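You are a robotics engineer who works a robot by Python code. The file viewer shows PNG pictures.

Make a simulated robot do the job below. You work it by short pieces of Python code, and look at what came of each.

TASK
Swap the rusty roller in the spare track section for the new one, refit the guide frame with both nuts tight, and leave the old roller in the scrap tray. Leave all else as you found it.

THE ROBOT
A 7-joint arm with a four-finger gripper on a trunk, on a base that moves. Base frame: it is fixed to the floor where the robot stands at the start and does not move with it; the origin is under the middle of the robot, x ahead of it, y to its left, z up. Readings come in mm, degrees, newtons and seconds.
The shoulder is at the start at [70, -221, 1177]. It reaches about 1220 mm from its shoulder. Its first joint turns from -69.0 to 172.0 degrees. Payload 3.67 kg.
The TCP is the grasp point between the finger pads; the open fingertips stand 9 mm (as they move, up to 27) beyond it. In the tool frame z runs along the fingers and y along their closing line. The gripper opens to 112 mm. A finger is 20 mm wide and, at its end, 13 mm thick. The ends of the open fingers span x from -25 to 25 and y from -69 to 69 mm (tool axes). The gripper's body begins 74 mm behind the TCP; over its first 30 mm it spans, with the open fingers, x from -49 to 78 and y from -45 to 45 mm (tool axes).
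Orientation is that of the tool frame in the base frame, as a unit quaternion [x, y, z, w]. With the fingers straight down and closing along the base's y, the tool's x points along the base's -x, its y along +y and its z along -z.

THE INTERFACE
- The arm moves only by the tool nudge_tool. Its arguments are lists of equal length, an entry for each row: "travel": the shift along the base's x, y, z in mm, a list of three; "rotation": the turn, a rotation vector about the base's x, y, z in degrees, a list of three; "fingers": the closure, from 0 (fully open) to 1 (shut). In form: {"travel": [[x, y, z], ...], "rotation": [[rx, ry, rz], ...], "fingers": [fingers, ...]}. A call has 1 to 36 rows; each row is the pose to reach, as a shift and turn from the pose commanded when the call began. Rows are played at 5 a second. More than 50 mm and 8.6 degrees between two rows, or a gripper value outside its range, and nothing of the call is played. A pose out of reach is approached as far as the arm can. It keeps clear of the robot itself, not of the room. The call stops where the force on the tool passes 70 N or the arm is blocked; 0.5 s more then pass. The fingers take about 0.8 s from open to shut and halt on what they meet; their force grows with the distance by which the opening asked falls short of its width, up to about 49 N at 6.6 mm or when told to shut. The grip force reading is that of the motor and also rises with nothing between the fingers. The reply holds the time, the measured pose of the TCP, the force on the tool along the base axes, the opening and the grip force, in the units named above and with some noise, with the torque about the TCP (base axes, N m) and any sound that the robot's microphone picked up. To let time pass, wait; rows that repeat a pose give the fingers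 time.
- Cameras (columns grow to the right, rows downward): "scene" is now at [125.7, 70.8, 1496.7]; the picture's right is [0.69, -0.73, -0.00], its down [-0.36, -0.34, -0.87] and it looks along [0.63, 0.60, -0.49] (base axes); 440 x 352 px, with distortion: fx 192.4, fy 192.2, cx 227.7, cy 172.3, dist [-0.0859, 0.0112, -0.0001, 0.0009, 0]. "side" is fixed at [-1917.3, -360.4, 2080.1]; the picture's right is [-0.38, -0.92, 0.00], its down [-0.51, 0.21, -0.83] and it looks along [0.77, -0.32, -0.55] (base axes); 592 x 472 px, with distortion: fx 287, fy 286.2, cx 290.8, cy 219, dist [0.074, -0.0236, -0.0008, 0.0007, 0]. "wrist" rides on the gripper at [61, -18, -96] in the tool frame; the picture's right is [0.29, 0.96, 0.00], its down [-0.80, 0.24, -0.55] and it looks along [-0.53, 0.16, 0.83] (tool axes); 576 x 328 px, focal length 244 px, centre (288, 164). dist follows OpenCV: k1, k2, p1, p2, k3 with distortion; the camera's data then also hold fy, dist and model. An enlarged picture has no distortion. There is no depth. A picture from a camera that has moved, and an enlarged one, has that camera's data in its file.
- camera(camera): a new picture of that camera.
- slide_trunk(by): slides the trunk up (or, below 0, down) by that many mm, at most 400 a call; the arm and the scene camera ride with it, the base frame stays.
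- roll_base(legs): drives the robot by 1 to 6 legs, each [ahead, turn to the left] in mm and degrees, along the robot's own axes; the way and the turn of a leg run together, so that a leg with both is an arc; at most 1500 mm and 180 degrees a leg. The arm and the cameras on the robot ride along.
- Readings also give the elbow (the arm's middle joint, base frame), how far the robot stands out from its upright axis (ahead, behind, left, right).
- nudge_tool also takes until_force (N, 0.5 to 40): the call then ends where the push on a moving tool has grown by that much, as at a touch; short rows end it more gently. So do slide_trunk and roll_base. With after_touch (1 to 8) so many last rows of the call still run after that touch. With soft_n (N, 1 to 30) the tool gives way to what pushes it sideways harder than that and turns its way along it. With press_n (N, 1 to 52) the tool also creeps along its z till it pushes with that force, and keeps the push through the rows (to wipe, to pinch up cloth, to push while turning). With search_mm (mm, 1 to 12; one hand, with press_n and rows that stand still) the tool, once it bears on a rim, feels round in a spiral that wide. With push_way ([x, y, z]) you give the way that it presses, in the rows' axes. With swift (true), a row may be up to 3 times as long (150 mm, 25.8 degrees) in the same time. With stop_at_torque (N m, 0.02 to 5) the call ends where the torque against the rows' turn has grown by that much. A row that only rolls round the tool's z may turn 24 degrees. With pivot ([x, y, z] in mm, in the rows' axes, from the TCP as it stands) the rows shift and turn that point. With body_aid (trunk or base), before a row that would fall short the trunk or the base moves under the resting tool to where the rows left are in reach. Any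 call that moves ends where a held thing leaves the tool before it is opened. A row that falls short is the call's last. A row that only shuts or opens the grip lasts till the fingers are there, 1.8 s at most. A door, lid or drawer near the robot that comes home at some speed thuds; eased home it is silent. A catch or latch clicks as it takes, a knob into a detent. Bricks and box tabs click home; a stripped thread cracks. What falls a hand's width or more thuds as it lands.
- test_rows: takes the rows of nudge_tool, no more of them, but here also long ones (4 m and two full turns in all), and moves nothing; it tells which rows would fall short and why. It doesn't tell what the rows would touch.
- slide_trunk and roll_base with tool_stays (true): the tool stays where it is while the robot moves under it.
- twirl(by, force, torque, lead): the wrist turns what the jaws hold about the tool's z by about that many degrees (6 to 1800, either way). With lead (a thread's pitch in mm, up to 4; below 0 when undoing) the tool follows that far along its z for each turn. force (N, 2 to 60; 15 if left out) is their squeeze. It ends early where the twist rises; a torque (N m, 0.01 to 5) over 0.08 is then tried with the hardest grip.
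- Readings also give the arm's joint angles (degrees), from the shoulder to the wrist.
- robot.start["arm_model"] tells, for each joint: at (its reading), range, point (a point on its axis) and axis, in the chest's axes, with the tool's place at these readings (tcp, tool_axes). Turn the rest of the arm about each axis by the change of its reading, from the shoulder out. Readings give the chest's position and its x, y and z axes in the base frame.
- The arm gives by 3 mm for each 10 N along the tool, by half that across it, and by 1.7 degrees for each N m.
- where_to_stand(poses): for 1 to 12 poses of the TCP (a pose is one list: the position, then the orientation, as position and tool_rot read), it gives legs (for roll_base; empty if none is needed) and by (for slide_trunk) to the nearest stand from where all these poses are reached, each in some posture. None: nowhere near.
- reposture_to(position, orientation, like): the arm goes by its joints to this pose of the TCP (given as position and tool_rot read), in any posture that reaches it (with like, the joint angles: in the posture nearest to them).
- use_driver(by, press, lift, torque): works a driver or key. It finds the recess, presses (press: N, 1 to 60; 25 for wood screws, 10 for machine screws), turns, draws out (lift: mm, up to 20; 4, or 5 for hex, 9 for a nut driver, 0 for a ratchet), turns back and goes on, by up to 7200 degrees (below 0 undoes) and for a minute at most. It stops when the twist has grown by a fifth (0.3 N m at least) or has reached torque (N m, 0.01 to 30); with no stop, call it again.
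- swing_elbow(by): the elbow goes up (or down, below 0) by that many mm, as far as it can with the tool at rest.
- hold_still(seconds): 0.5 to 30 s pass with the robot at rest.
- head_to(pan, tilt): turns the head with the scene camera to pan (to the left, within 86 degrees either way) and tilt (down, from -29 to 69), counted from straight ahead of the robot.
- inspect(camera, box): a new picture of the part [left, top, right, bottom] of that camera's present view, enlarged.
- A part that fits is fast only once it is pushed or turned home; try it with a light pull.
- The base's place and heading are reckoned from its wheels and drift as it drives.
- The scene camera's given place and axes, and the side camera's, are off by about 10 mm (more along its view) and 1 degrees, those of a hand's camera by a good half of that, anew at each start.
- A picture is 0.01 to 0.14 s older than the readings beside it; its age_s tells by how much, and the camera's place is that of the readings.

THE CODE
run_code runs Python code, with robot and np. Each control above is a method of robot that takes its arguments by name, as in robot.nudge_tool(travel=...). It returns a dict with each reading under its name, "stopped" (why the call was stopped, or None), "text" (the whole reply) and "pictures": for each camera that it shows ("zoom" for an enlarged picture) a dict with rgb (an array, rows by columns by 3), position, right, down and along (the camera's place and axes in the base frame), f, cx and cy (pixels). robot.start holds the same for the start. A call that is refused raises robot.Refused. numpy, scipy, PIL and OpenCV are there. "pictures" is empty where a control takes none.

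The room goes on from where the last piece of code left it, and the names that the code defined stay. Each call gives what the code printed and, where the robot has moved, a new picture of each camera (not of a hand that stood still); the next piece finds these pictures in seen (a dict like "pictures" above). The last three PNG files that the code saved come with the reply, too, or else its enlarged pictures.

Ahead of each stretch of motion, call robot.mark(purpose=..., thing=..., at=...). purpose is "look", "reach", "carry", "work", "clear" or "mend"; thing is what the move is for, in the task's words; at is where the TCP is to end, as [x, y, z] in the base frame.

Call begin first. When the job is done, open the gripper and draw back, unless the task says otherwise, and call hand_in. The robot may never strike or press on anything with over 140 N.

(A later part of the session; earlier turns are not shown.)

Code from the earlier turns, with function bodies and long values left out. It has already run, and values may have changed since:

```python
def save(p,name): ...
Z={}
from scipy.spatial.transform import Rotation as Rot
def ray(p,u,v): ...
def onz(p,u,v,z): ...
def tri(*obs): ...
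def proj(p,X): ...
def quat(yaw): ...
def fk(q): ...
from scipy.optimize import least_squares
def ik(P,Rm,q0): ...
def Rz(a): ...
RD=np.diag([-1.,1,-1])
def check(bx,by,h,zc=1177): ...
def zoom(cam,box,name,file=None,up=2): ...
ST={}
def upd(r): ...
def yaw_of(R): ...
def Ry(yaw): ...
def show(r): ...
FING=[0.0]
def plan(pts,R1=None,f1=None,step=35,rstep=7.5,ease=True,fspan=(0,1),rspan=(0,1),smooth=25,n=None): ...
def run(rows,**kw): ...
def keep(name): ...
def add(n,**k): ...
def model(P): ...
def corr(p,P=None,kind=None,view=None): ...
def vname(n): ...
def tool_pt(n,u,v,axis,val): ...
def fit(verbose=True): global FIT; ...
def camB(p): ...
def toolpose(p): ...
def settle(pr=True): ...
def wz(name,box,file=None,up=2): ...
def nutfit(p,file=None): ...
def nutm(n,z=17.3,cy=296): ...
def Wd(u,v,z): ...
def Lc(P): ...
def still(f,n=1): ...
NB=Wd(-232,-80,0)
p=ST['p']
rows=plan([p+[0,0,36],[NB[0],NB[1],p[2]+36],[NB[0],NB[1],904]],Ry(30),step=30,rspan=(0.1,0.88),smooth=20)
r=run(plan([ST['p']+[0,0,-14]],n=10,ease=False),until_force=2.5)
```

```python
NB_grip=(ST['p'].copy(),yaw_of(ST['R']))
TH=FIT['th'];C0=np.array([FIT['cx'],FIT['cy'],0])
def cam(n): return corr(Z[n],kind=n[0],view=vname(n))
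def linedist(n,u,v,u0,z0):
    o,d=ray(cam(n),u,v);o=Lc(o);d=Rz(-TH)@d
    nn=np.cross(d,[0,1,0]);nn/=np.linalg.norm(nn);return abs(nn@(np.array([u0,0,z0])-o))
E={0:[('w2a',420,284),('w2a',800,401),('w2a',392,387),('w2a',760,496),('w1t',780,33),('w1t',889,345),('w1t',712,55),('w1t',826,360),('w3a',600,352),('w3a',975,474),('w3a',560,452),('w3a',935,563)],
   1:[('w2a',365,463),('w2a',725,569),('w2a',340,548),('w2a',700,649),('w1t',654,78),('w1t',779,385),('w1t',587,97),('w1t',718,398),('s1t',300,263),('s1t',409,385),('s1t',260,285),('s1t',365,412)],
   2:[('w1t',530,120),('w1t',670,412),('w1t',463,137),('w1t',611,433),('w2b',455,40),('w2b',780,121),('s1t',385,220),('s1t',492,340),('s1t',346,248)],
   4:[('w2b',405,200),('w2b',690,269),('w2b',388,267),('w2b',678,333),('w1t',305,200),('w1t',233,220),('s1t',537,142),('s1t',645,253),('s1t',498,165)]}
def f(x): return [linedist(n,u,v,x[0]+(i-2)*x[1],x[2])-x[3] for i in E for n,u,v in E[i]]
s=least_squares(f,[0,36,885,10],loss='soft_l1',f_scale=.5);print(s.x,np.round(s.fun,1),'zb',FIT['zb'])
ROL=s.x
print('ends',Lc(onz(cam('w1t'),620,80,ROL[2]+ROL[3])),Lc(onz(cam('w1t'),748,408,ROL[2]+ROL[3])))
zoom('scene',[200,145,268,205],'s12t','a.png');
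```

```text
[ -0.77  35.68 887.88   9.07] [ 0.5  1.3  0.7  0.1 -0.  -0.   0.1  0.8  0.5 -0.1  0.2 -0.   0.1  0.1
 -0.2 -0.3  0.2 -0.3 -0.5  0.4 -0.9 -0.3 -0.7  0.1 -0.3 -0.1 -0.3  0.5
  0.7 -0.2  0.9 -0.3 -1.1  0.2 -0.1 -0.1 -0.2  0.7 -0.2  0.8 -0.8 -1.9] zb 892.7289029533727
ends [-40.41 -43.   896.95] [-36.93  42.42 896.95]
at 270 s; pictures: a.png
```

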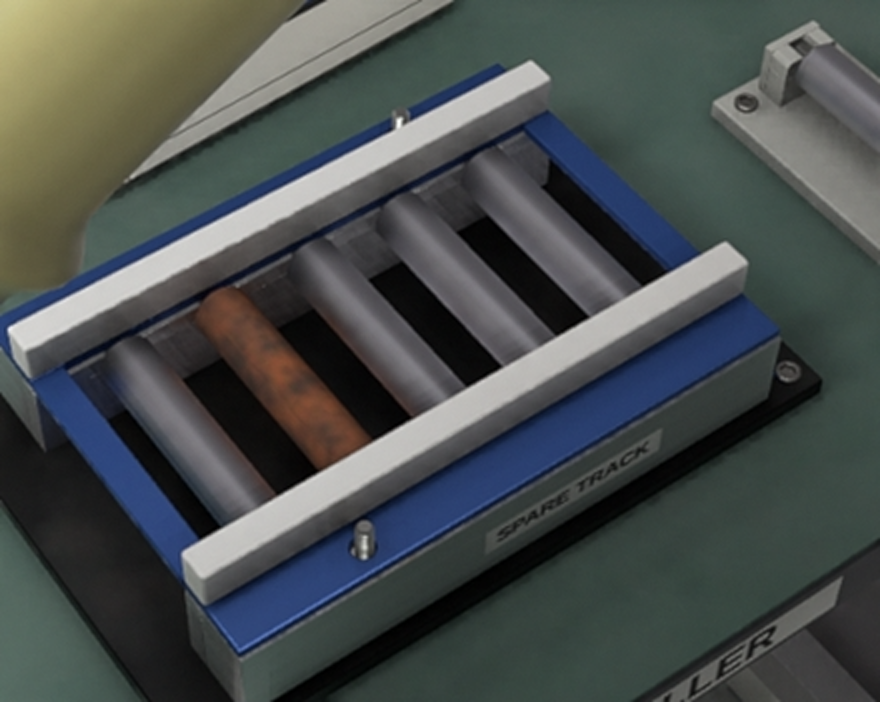

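```python
robot.mark(purpose='clear',thing='far nut',at=(ST['p']+[0,0,40]).tolist())
r=run(still(0.66))
p=ST['p'];G=Wd(0,-51,0)
robot.mark(purpose='reach',thing='guide frame',at=[G[0],G[1],922.6])
rows=plan([[p[0],p[1],968],[G[0],G[1],972],[G[0],G[1],940]],Ry(TH),f1=0.72,fspan=(0.3,0.9),step=30,rspan=(0.15,0.88),smooth=30)
print(len(rows['travel']),robot.test_rows(**rows)['text'])
r=run(rows);settle();print(Lc(ST['p']))
wz('w13a',[200,0,440,160],'a.png')
wz('w13b',[200,90,380,230],'b.png')
zoom('scene',[170,150,250,230],'s13t','c.png');
```

```text
t 270.1 pos [603.4, 372.9, 894.5] yaw 29.8 zaxis [0.002, -0.001, -1.0] F [-0.1, -0.4, -0.8] T [0.02, -0.02, 0.01] gap 38.3 gf 0.0 
  q [116.6, 6.0, 61.2, 131.1, 95.8, 54.2, -49.6] elbow [957.4, 206.7, 1393.6] stopped None
  > mean force: [0.19, 0.11, 0.07]
  > joints allow a turn about the tool's z of: [240.0, -120.0]
14 every row is in reach
t 273.4 pos [832.9, 347.2, 940.4] yaw -12.5 zaxis [-0.004, 0.002, -1.0] F [0.8, -0.6, 0.6] T [-0.01, 0.03, -0.01] gap 30.9 gf 0.1 
  q [123.0, 30.3, 51.3, 127.6, 102.5, 57.6, -39.7] elbow [1057.1, 0.0, 1408.6] stopped None
  > joints allow a turn about the tool's z of: [260.0, -130.0]
settled [832.66 348.29 938.71] yaw -12.40 z [-0.0031, 0.0008, -1.0]
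[ -0.53 -51.32 938.71]
at 273 s; pictures: scene, wrist, side, a.png, b.png, c.png
```

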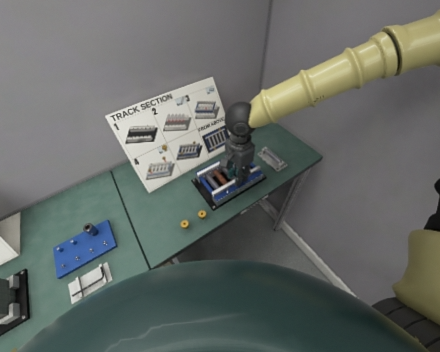

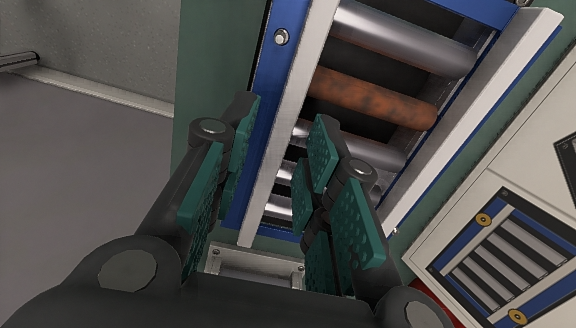

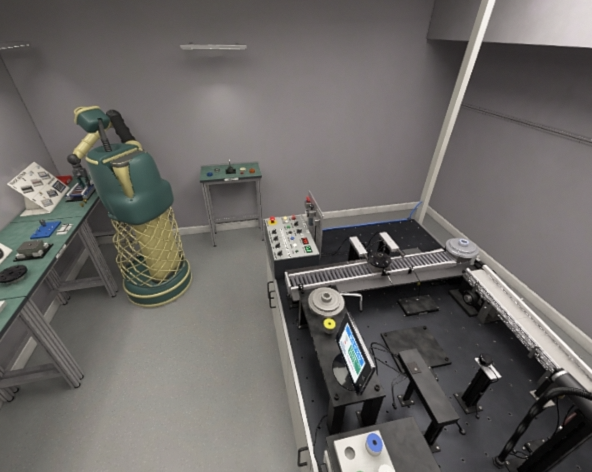

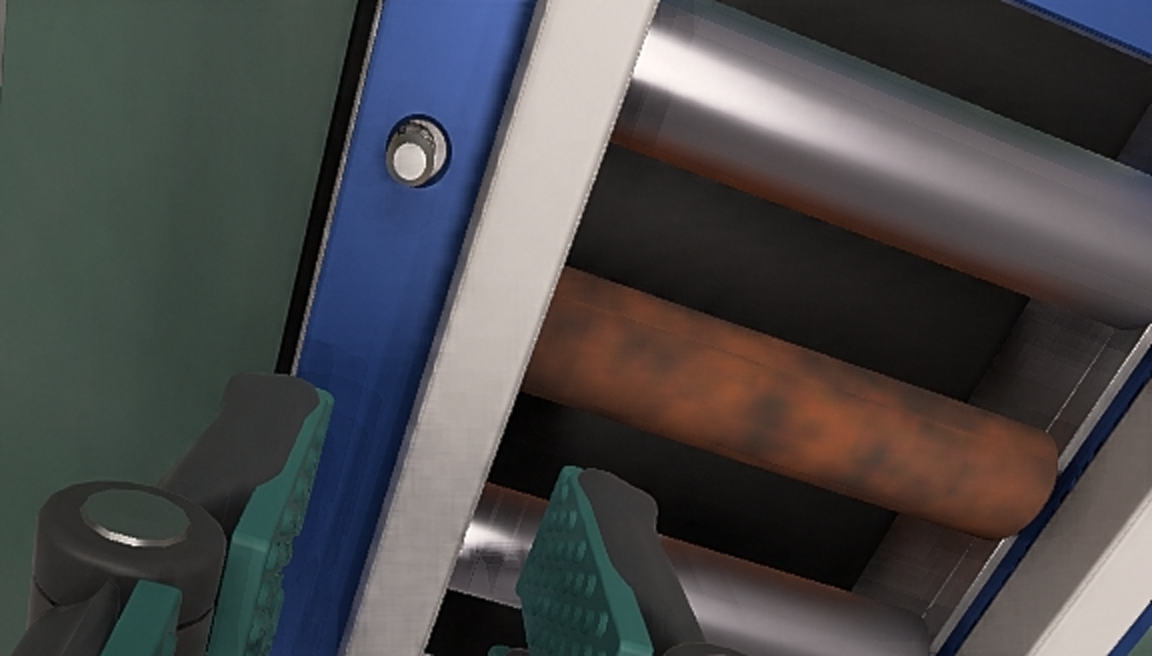

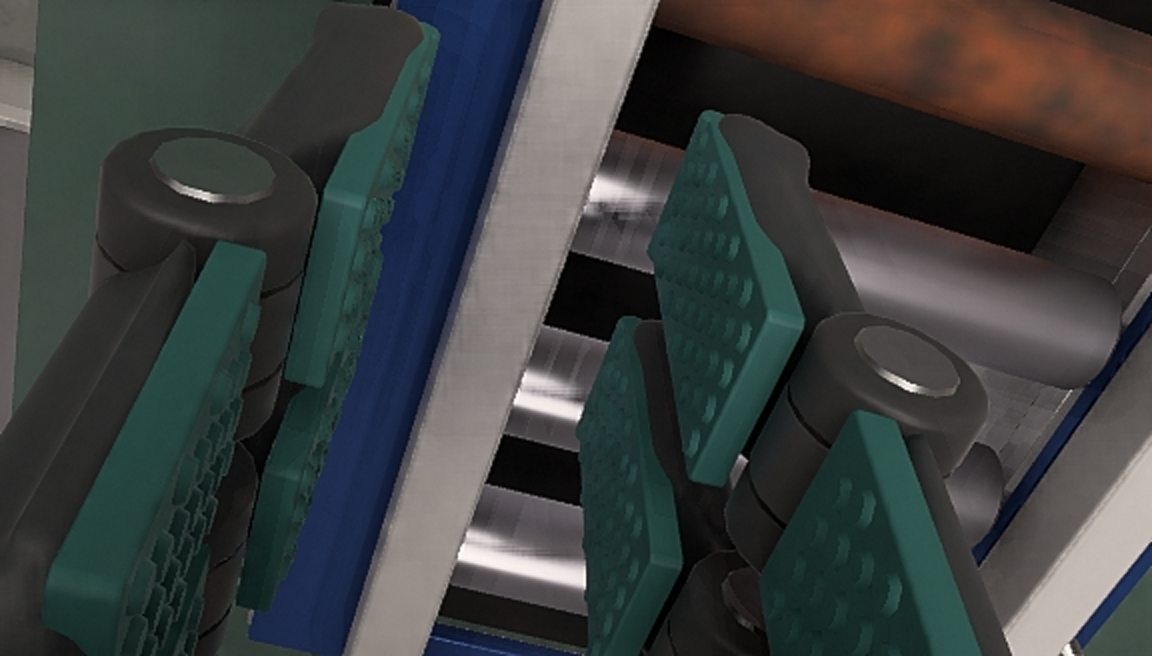

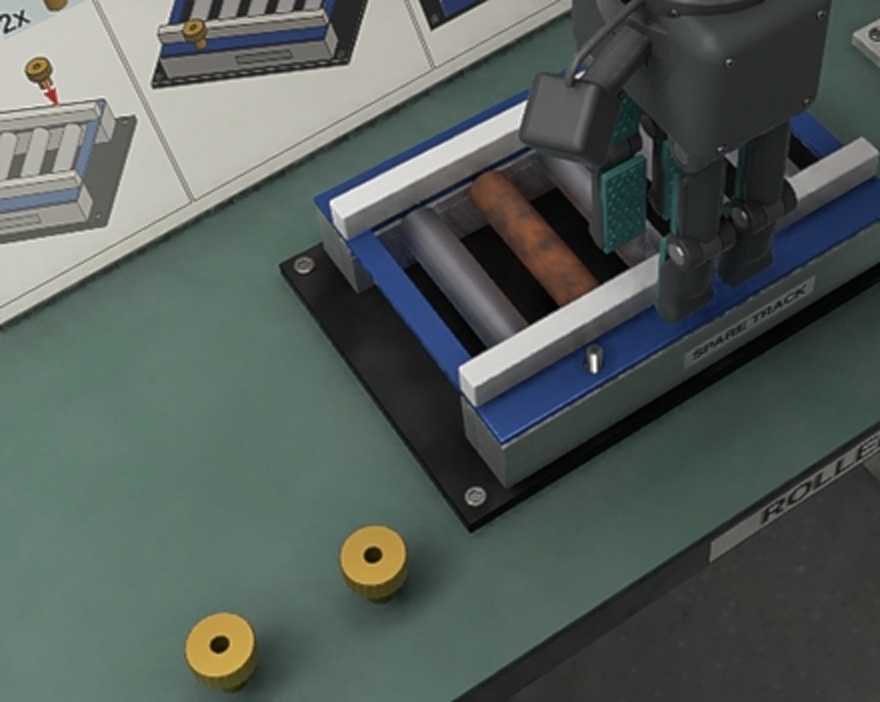

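```python
for z in (31,33):
    print(z,[tool_pt('w13a',*q,2,z) for q in [(549,0),(358,640),(661,0),(427,650)]])
    print(z,[tool_pt('w13b',*q,2,z) for q in [(556,0),(357,650),(661,0),(423,650)]])
print('stud',tool_pt('w13a',409,162,2,39),'hole',tool_pt('w13a',418,151,2,48),np.linalg.norm(tool_pt('w13a',385,151,2,48)-tool_pt('w13a',452,151,2,48)))
wz('w13c',[440,0,576,90],'a.png')
wz('w13d',[200,190,420,290],'b.png');
```

```text
31 [array([72.99, -4.24, 31.  ]), array([-13.  ,  -3.28,  31.  ]), array([76.67,  7.45, 31.  ]), array([-11.52,   7.44,  31.  ])]
31 [array([30.69, -4.18, 31.  ]), array([-83.6,  -3.9,  31. ]), array([34.33,  7.36, 31.  ]), array([-80.21,   6.67,  31.  ])]
33 [array([73.05, -4.09, 33.  ]), array([-14.24,  -3.11,  33.  ]), array([76.79,  7.78, 33.  ]), array([-12.73,   7.77,  33.  ])]
33 [array([30.11, -4.03, 33.  ]), array([-85.9 ,  -3.74,  33.  ]), array([33.81,  7.69, 33.  ]), array([-82.47,   6.99,  33.  ])]
stud [ 52.16 -14.41  39.  ] hole [ 52.71 -13.65  48.  ] 8.90179896419887
at 273 s; pictures: a.png, b.png
```

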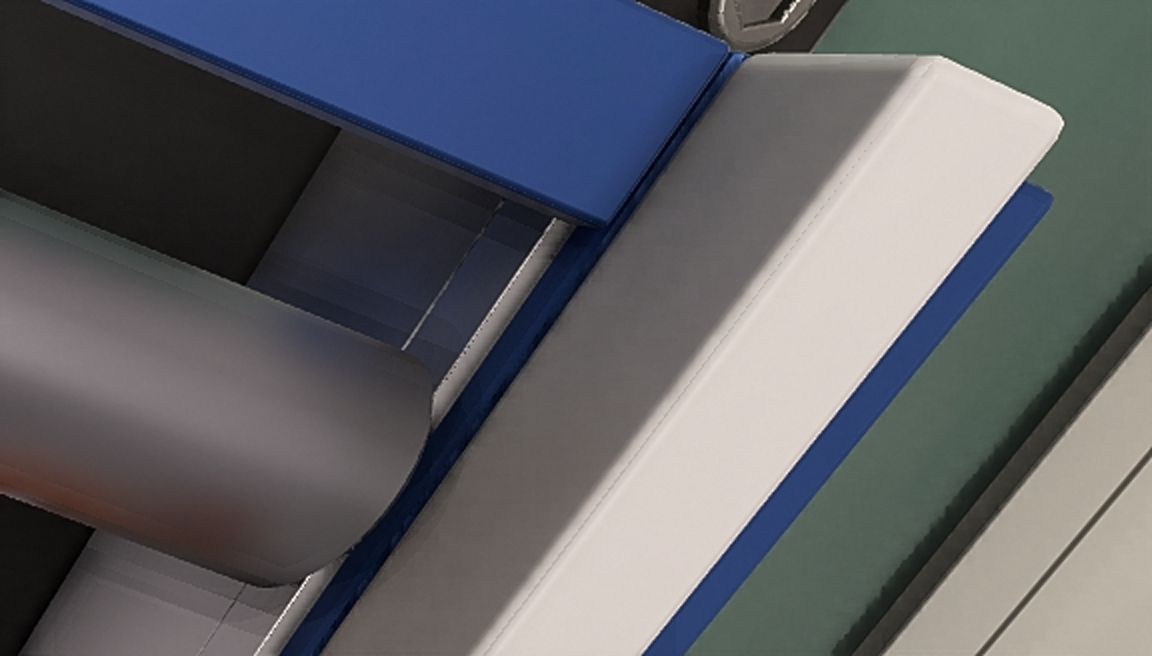

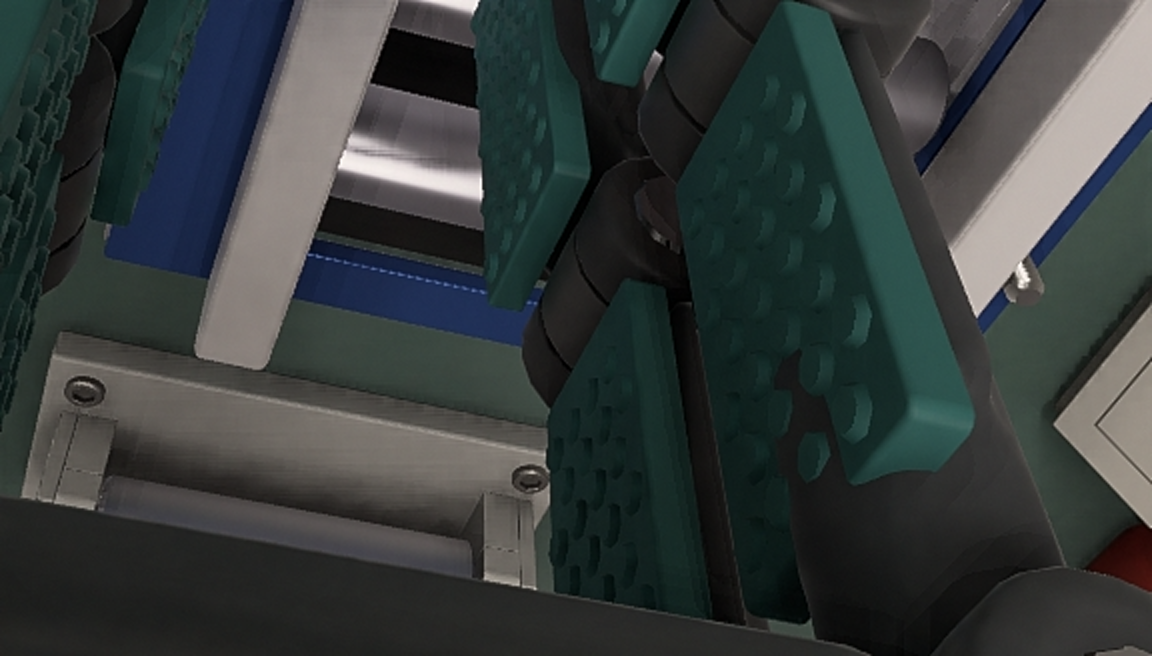

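```python
a=tool_pt('w13c',1064,122,1,1.7+51+56.7);b=tool_pt('w13d',194,357,0,-103.6-1.3);print(a,b)
zr=np.clip((a[2]+b[2])/2,30,34);print(zr)
d=ST['R'].apply([-1.0,1.7,zr-15.5])
r=run(plan([ST['p']+d],step=8),until_force=5);settle()
wz('w14a',[200,0,440,160],'a.png')
if r['stopped'] is None:
    r=run(still(1.0));settle()
    wz('w15a',[200,0,440,160],'b.png');W15=settle(False)
    zoom('scene',[170,150,250,230],'s15t','c.png');
```

```text
[101.95 109.4   32.05] [-104.9    -4.7    30.71]
31.38239330956175
t 274.5 pos [835.1, 348.1, 923.9] yaw -12.5 zaxis [-0.004, 0.002, -1.0] F [-1.1, -0.6, -0.9] T [0.02, -0.04, 0.01] gap 30.9 gf 0.0 
  q [121.9, 30.0, 50.4, 127.4, 101.0, 56.7, -39.2] elbow [1057.5, 6.4, 1401.0] stopped None
  > joints allow a turn about the tool's z of: [260.0, -130.0]
settled [834.72 349.53 923.72] yaw -12.47 z [-0.0045, 0.0021, -1.0]
t 275.3 pos [834.6, 348.6, 923.8] yaw -12.5 zaxis [-0.004, 0.002, -1.0] F [0.4, 0.9, -0.7] T [0.21, 0.16, -0.09] gap 12.2 gf 48.1 
  q [121.9, 30.0, 50.4, 127.4, 101.0, 56.7, -39.1] elbow [1061.1, 6.1, 1401.0] stopped None
  > mean force: [-0.31, -0.15, 0.09]
  > joints allow a turn about the tool's z of: [260.0, -130.0]
settled [834.25 350.02 923.64] yaw -12.51 z [-0.0043, 0.0024, -1.0]
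at 275 s; pictures: scene, wrist, side, a.png, b.png, c.png
```

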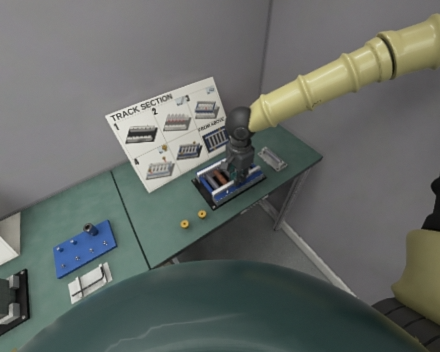

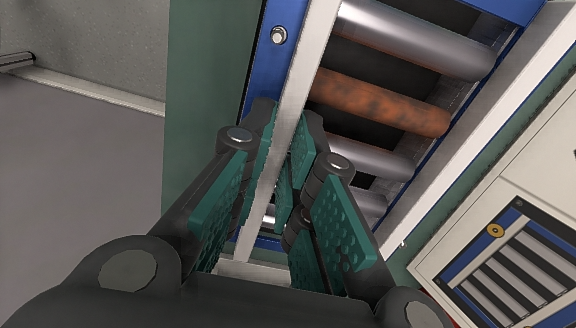

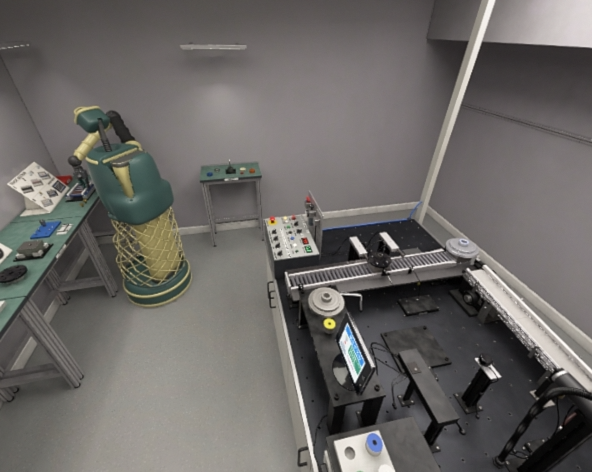

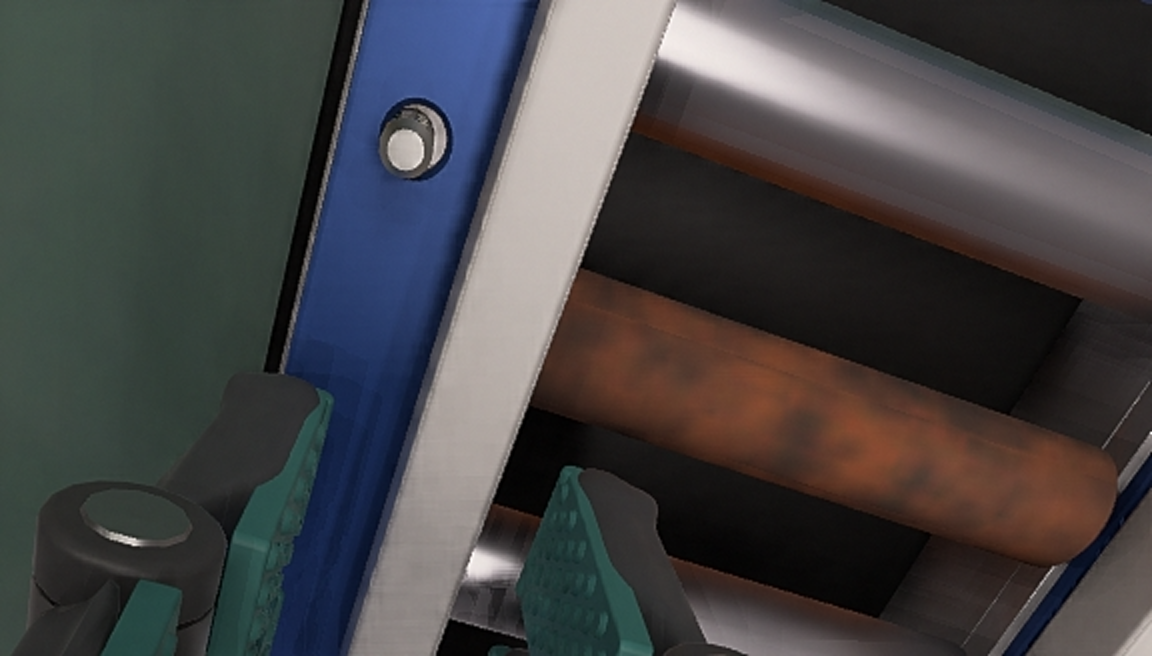

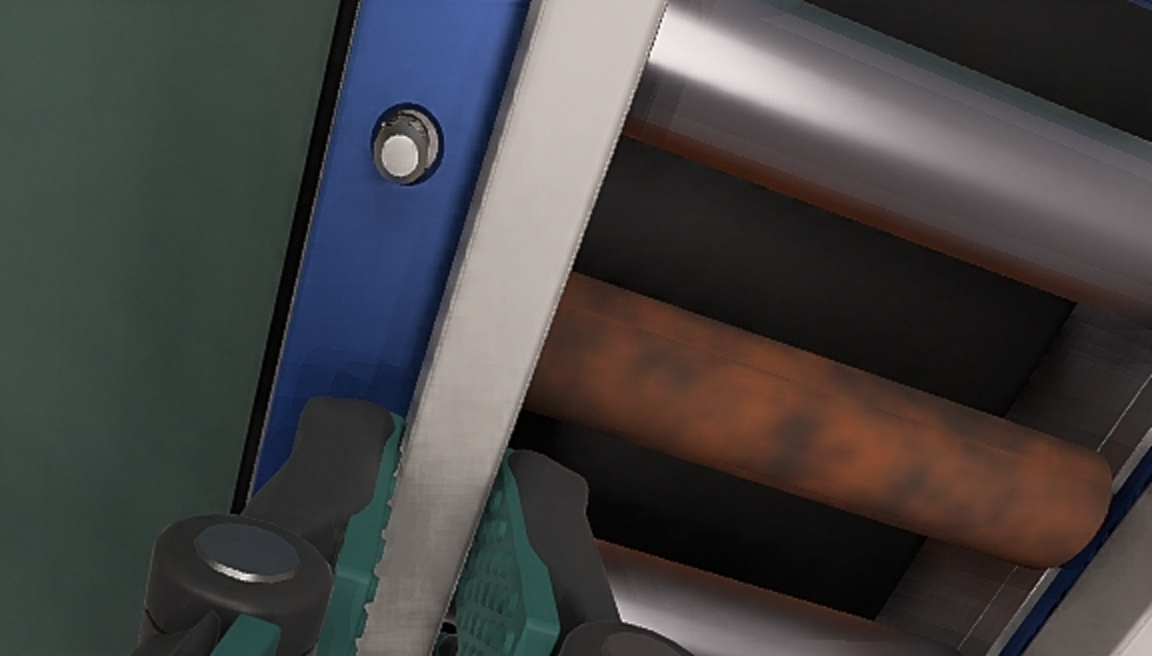

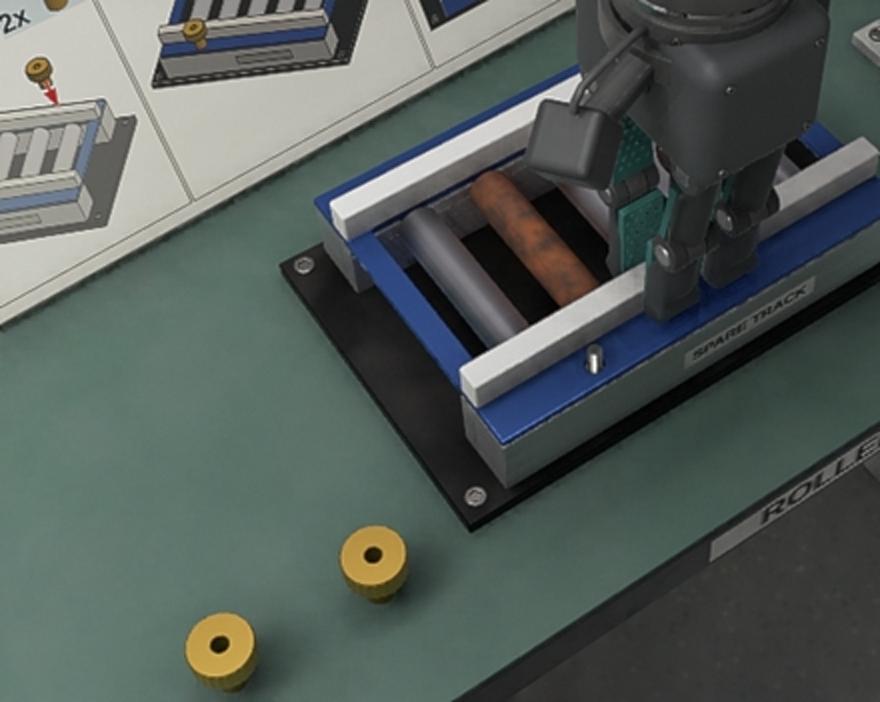

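```python
FR_grip=(ST['p'].copy(),ST['R'])
wz('w15c',[440,0,576,90]);wz('w15d',[200,190,420,290]);zoom('scene',[200,145,268,205],'s15u')
robot.mark(purpose='carry',thing='guide frame',at=(ST['p']+[0,0,28]).tolist())
r=run(plan([ST['p']+[0,0,28]],step=6),until_force=15);settle()
wz('w16a',[200,0,440,160],'a.png');wz('w16c',[440,0,576,90],'b.png');wz('w16d',[200,190,420,290]);W16=settle(False)
zoom('scene',[190,140,270,215],'s16t','c.png');
```

```text
t 277.2 pos [834.0, 349.0, 952.0] yaw -12.4 zaxis [-0.004, 0.0, -1.0] F [0.1, 0.5, -2.3] T [-0.13, 0.02, 0.01] gap 12.2 gf 48.9 
  q [123.8, 30.7, 51.9, 127.3, 104.2, 58.6, -40.8] elbow [1055.3, -4.1, 1415.6] stopped None
  > joints allow a turn about the tool's z of: [260.0, -130.0]
settled [834.1 349.9 950.5] yaw -12.32 z [-0.0046, -0.002, -1.0]
at 277 s; pictures: scene, wrist, side, a.png, b.png, c.png
```

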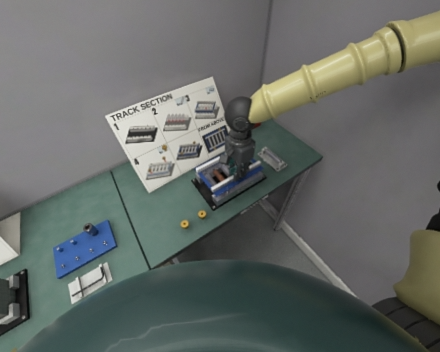

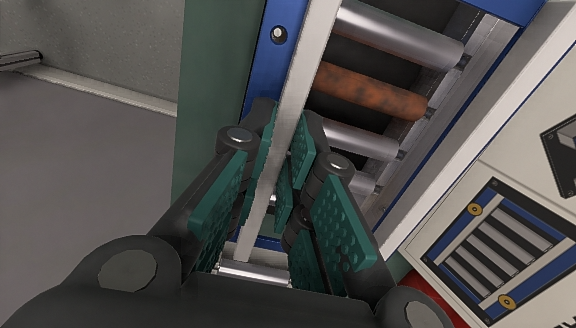

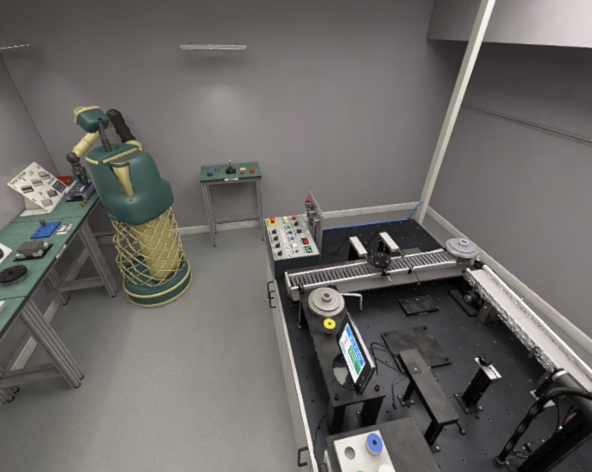

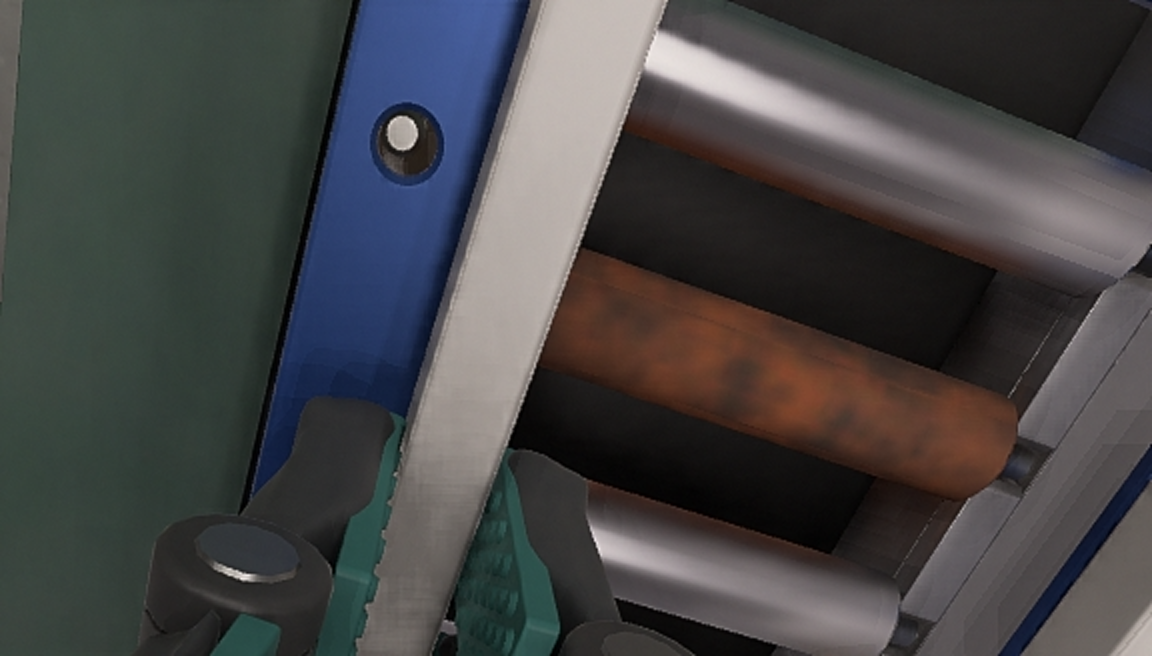

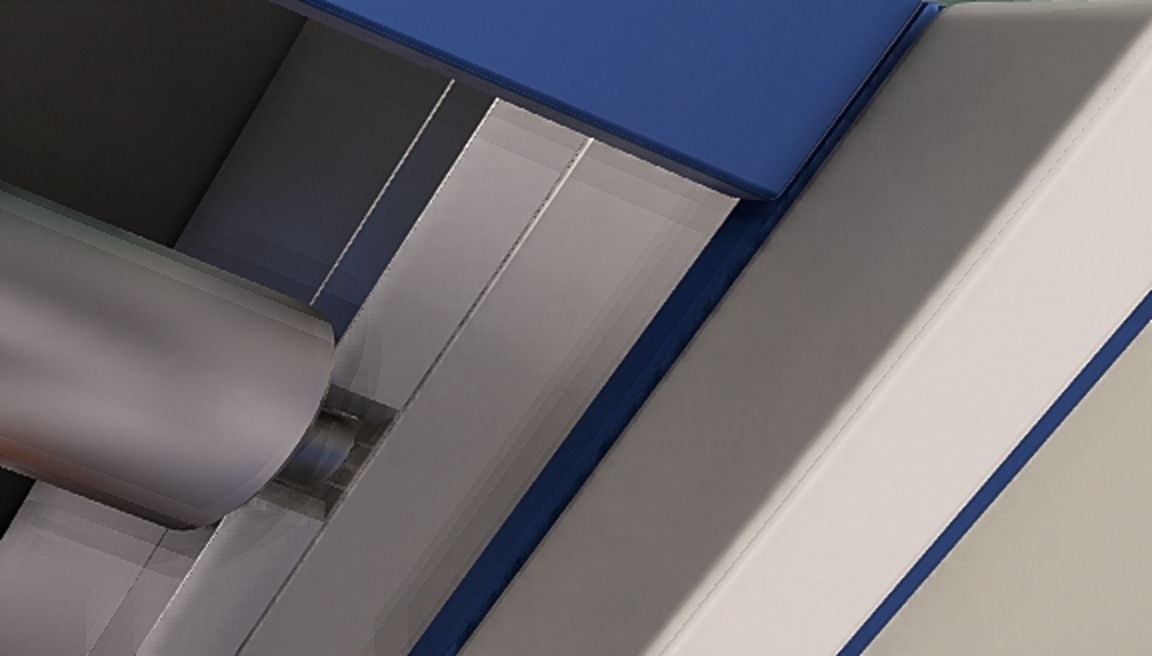

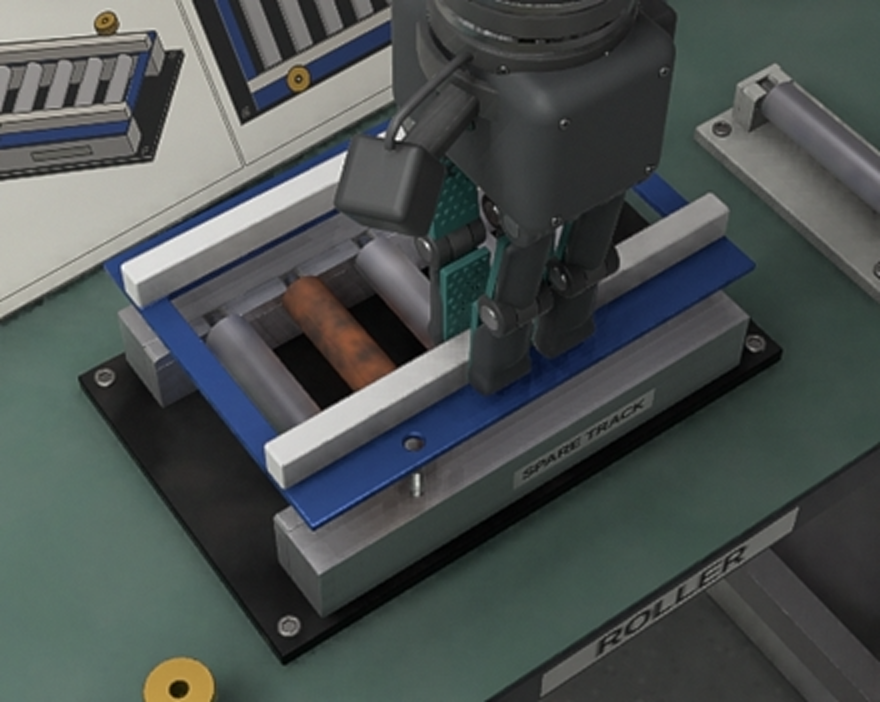

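```python
FP=Wd(-252,-23,0);p=ST['p']
rows=plan([p+[0,0,6],[FP[0],FP[1],p[2]+6],[FP[0],FP[1],892]],Ry(TH),step=24,smooth=22)
print(len(rows['travel']),robot.test_rows(**rows)['text'])
robot.mark(purpose='carry',thing='guide frame',at=[FP[0],FP[1],883.5])
r=run(rows);settle()
r=run(plan([ST['p']+[0,0,-14]],n=10,ease=False),until_force=3.5);settle()
wz('w17a',[200,0,440,160],'a.png');W17=settle(False)
zoom('scene',[130,165,230,255],'s17t','c.png');
```

```text
18 every row is in reach
t 281.1 pos [594.3, 429.1, 892.8] yaw -12.5 zaxis [-0.001, 0.006, -1.0] F [1.5, 0.7, -2.6] T [-0.14, 0.04, 0.03] gap 12.2 gf 49.0 
  q [118.7, 0.7, 59.8, 123.7, 101.4, 50.8, -12.4] elbow [922.5, 236.1, 1412.6] stopped None
  > joints allow a turn about the tool's z of: [170.0, -160.0]
settled [592.05 430.18 893.06] yaw -12.47 z [-0.0011, 0.0056, -1.0]
t 283.3 pos [594.8, 430.3, 884.7] yaw -12.5 zaxis [-0.001, 0.006, -1.0] F [-0.6, 0.0, -2.3] T [-0.11, 0.02, -0.01] gap 12.2 gf 48.4 
  q [118.1, 0.4, 59.2, 123.6, 100.4, 50.3, -11.9] elbow [920.6, 238.7, 1406.3] stopped stopped in row 8: the force on the tool changed by as much as was asked; the commanded pose now lies on the row's line, as far along as the tool got
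  > joints allow a turn about the tool's z of: [170.0, -160.0]
  > stopped in row 8: the force on the tool changed by as much as was asked; the commanded pose now lies on the row's line, as far along as the tool got
settled [592.84 429.53 884.18] yaw -12.52 z [-0.0023, 0.0056, -1.0]
at 283 s; pictures: scene, wrist, side, a.png, c.png
```

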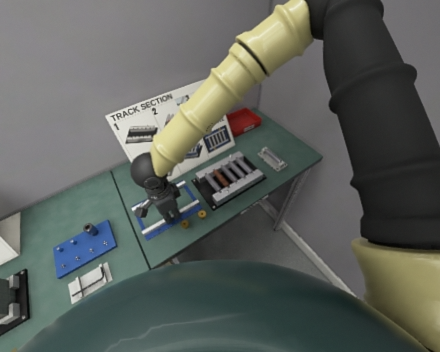

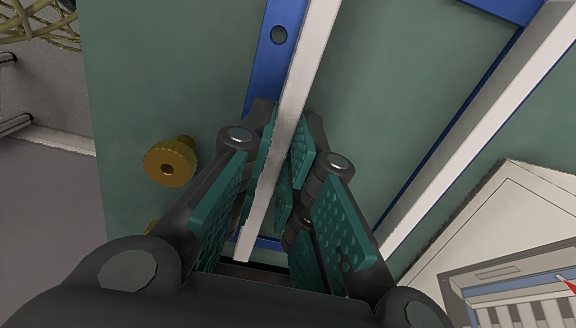

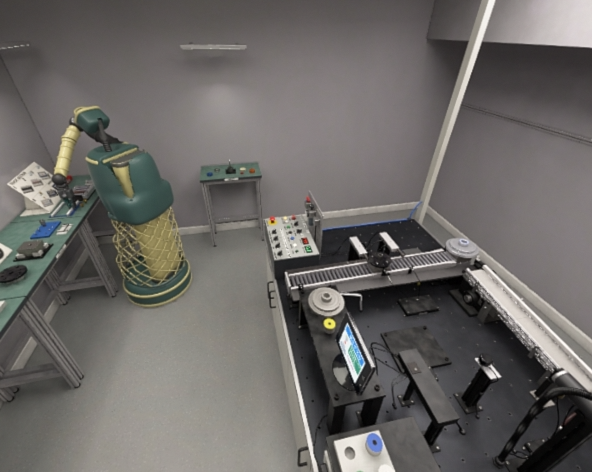

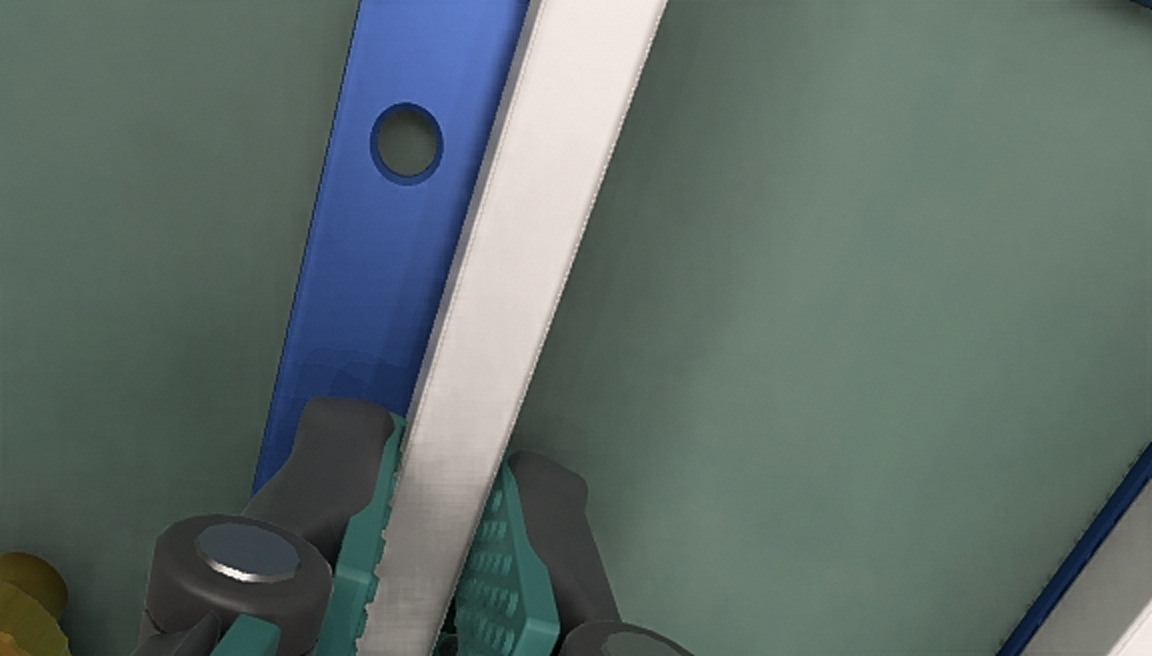

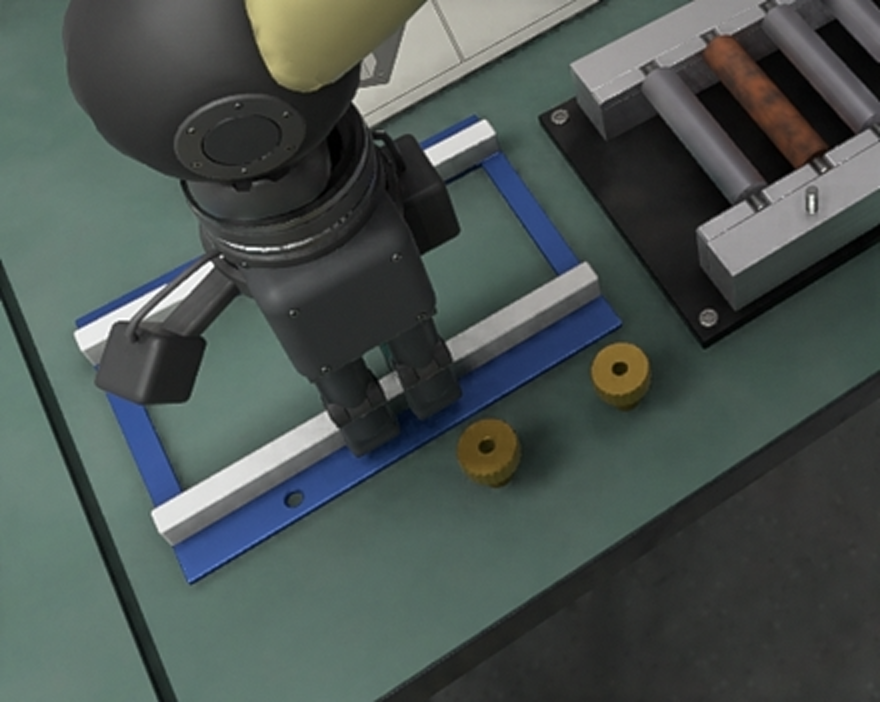

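```python
r=run(dict(travel=[[0,0,-0.8]],rotation=[[0,0,0]],fingers=[1.0]));settle()
FP_grip=(ST['p'].copy(),ST['R'])
robot.mark(purpose='clear',thing='guide frame',at=(ST['p']+[0,0,40]).tolist())
r=run(still(0.76));settle()
wz('w18a',[200,0,440,160],'a.png');W18=settle(False)
CH=np.array(r['chest position']);CA=np.array(r['chest axes']).T
def sim(q,wps):
    q=np.array(q,float);out=[]
    for P,yaw in wps:
        p0,R0_,_=fk(q);Pc=CA.T@(np.array(P)-CH);y0=yaw_of(Rot.from_matrix(CA@R0_));dy=yaw-y0
        dy=(dy+180)%360-180
        for s in np.linspace(0,1,25)[1:]:
            Pt=p0+(Pc-p0)*s;Rt=CA.T@Rz(y0+dy*s)@RD
            for it in range(3):
                p,R,_=fk(q);e=np.r_[Pt-p,Rot.from_matrix(Rt@R.T).as_rotvec()]
                J=np.zeros((6,7))
                for j in range(7):
                    qq=q.copy();qq[j]+=.01;p2,R2,_=fk(qq);J[:,j]=np.r_[p2-p,Rot.from_matrix(R2@R.T).as_rotvec()]/.01
                q=q+np.linalg.pinv(J)@e
        print(np.round(q),'elbow',Lc(CA@fk(q)[2][3]+CH).round())
    return q
print('check vs far nut twirl');sim([125.5,20.1,42.7,109.8,116.9,51.4,-20.1],[((912,450,940),90)])
print('check NB->rail');sim([116.6,6.0,61.2,131.1,95.8,54.2,-49.6],[((833,348,940),-12.5)])
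print('plan');sim(r['joint angles'],[(Wd(-36,0,915),-102.5),(Wd(200,100,980),-140),(Wd(250,245,900),-168),(Wd(209,-21,900),-102.8),(Wd(-36,0,915),-102.5)]);
```

```text
t 283.8 pos [594.6, 430.1, 884.7] yaw -12.5 zaxis [-0.001, 0.008, -1.0] F [0.6, 1.7, 1.5] T [0.01, 0.38, -0.14] gap 12.2 gf 48.2 
  q [118.2, 0.3, 59.2, 123.6, 100.3, 50.3, -11.8] elbow [921.1, 239.6, 1404.7] stopped None
  > joints allow a turn about the tool's z of: [170.0, -160.0]
settled [592.7  429.19 884.22] yaw -12.51 z [-0.0017, 0.0061, -1.0]
t 284.7 pos [594.8, 430.1, 884.6] yaw -12.5 zaxis [-0.001, 0.008, -1.0] F [0.8, -0.7, -0.2] T [0.04, 0.0, -0.02] gap 27.1 gf 0.4 
  q [118.2, 0.4, 59.1, 123.6, 100.3, 50.3, -11.8] elbow [921.1, 239.6, 1404.7] stopped None
  > mean force: [-0.01, -0.1, -0.58]
  > joints allow a turn about the tool's z of: [170.0, -160.0]
settled [592.9  429.17 884.12] yaw -12.50 z [-0.0017, 0.0059, -1.0]
check vs far nut twirl
[ 114.   29.   58.  110.  105.   66. -154.] elbow [ 301. -302. 1352.]
check NB->rail
[124.  30.  51. 128. 103.  57. -40.] elbow [ 291. -340. 1414.]
plan
[127.  16.  43. 122. 111.  46.  48.] elbow [ 204. -260. 1463.]
[126.  25.  38.  96. 125.  58.  50.] elbow [ 261. -314. 1440.]
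[111.  12.  38.  67. 133.  61.  65.] elbow [ 217. -185. 1336.]
[126.  36.  34. 112. 110.  52.  21.] elbow [ 316. -393. 1408.]
[127.  16.  44. 122. 111.  46.  48.] elbow [ 207. -260. 1461.]
at 285 s; pictures: scene, wrist, side, a.png
```

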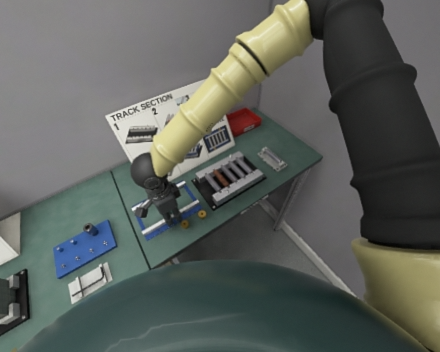

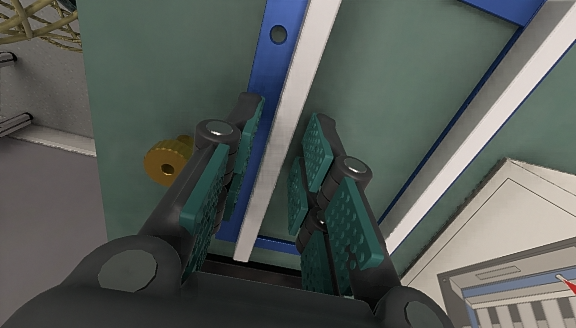

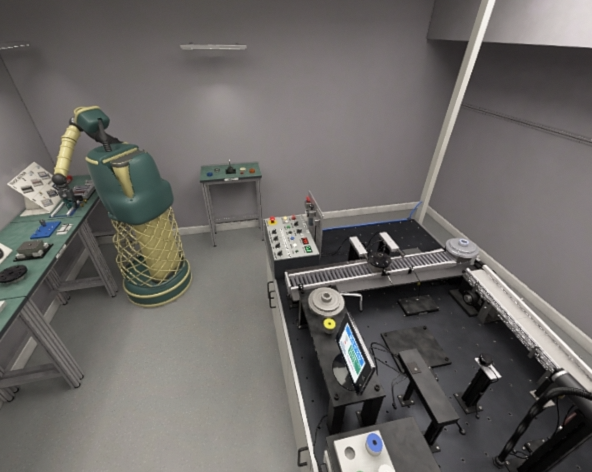

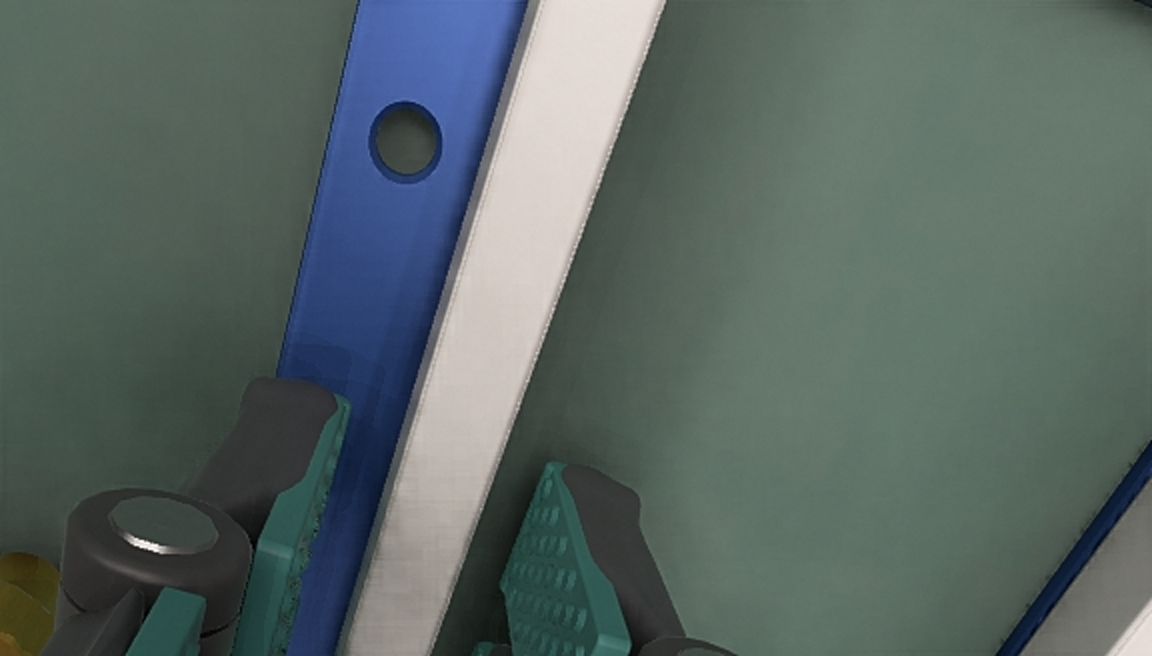

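```python
p=ST['p'];G=Wd(-36.4,0,0)
robot.mark(purpose='reach',thing='rusty roller',at=[G[0],G[1],909])
rows=plan([[p[0],p[1],962],[G[0],G[1],968],[G[0],G[1],932]],Ry(TH-90),f1=0.792,fspan=(0.3,0.8),step=28,rspan=(0.14,0.9),smooth=30)
print(len(rows['travel']),robot.test_rows(**rows)['text'])
r=run(rows);settle();print(Lc(ST['p']))
wz('w19a',[180,0,420,160],'a.png')
wz('w19b',[180,130,400,270],'b.png')
zoom('scene',[195,150,255,205],'s19t','c.png');
```

```text
21 every row is in reach
t 289.5 pos [809.7, 406.6, 931.7] yaw -102.3 zaxis [-0.002, -0.001, -1.0] F [-0.1, 0.6, 0.7] T [-0.01, -0.03, 0.01] gap 24.7 gf 0.0 
  q [129.6, 15.4, 42.9, 121.6, 114.2, 45.2, 45.8] elbow [976.0, 94.7, 1483.1] stopped None
  > joints allow a turn about the tool's z of: [160.0, -220.0]
settled [808.47 407.02 931.69] yaw -102.37 z [-0.0049, -0.0003, -1.0]
[-36.9    0.75 931.69]
at 290 s; pictures: scene, wrist, side, a.png, b.png, c.png
```

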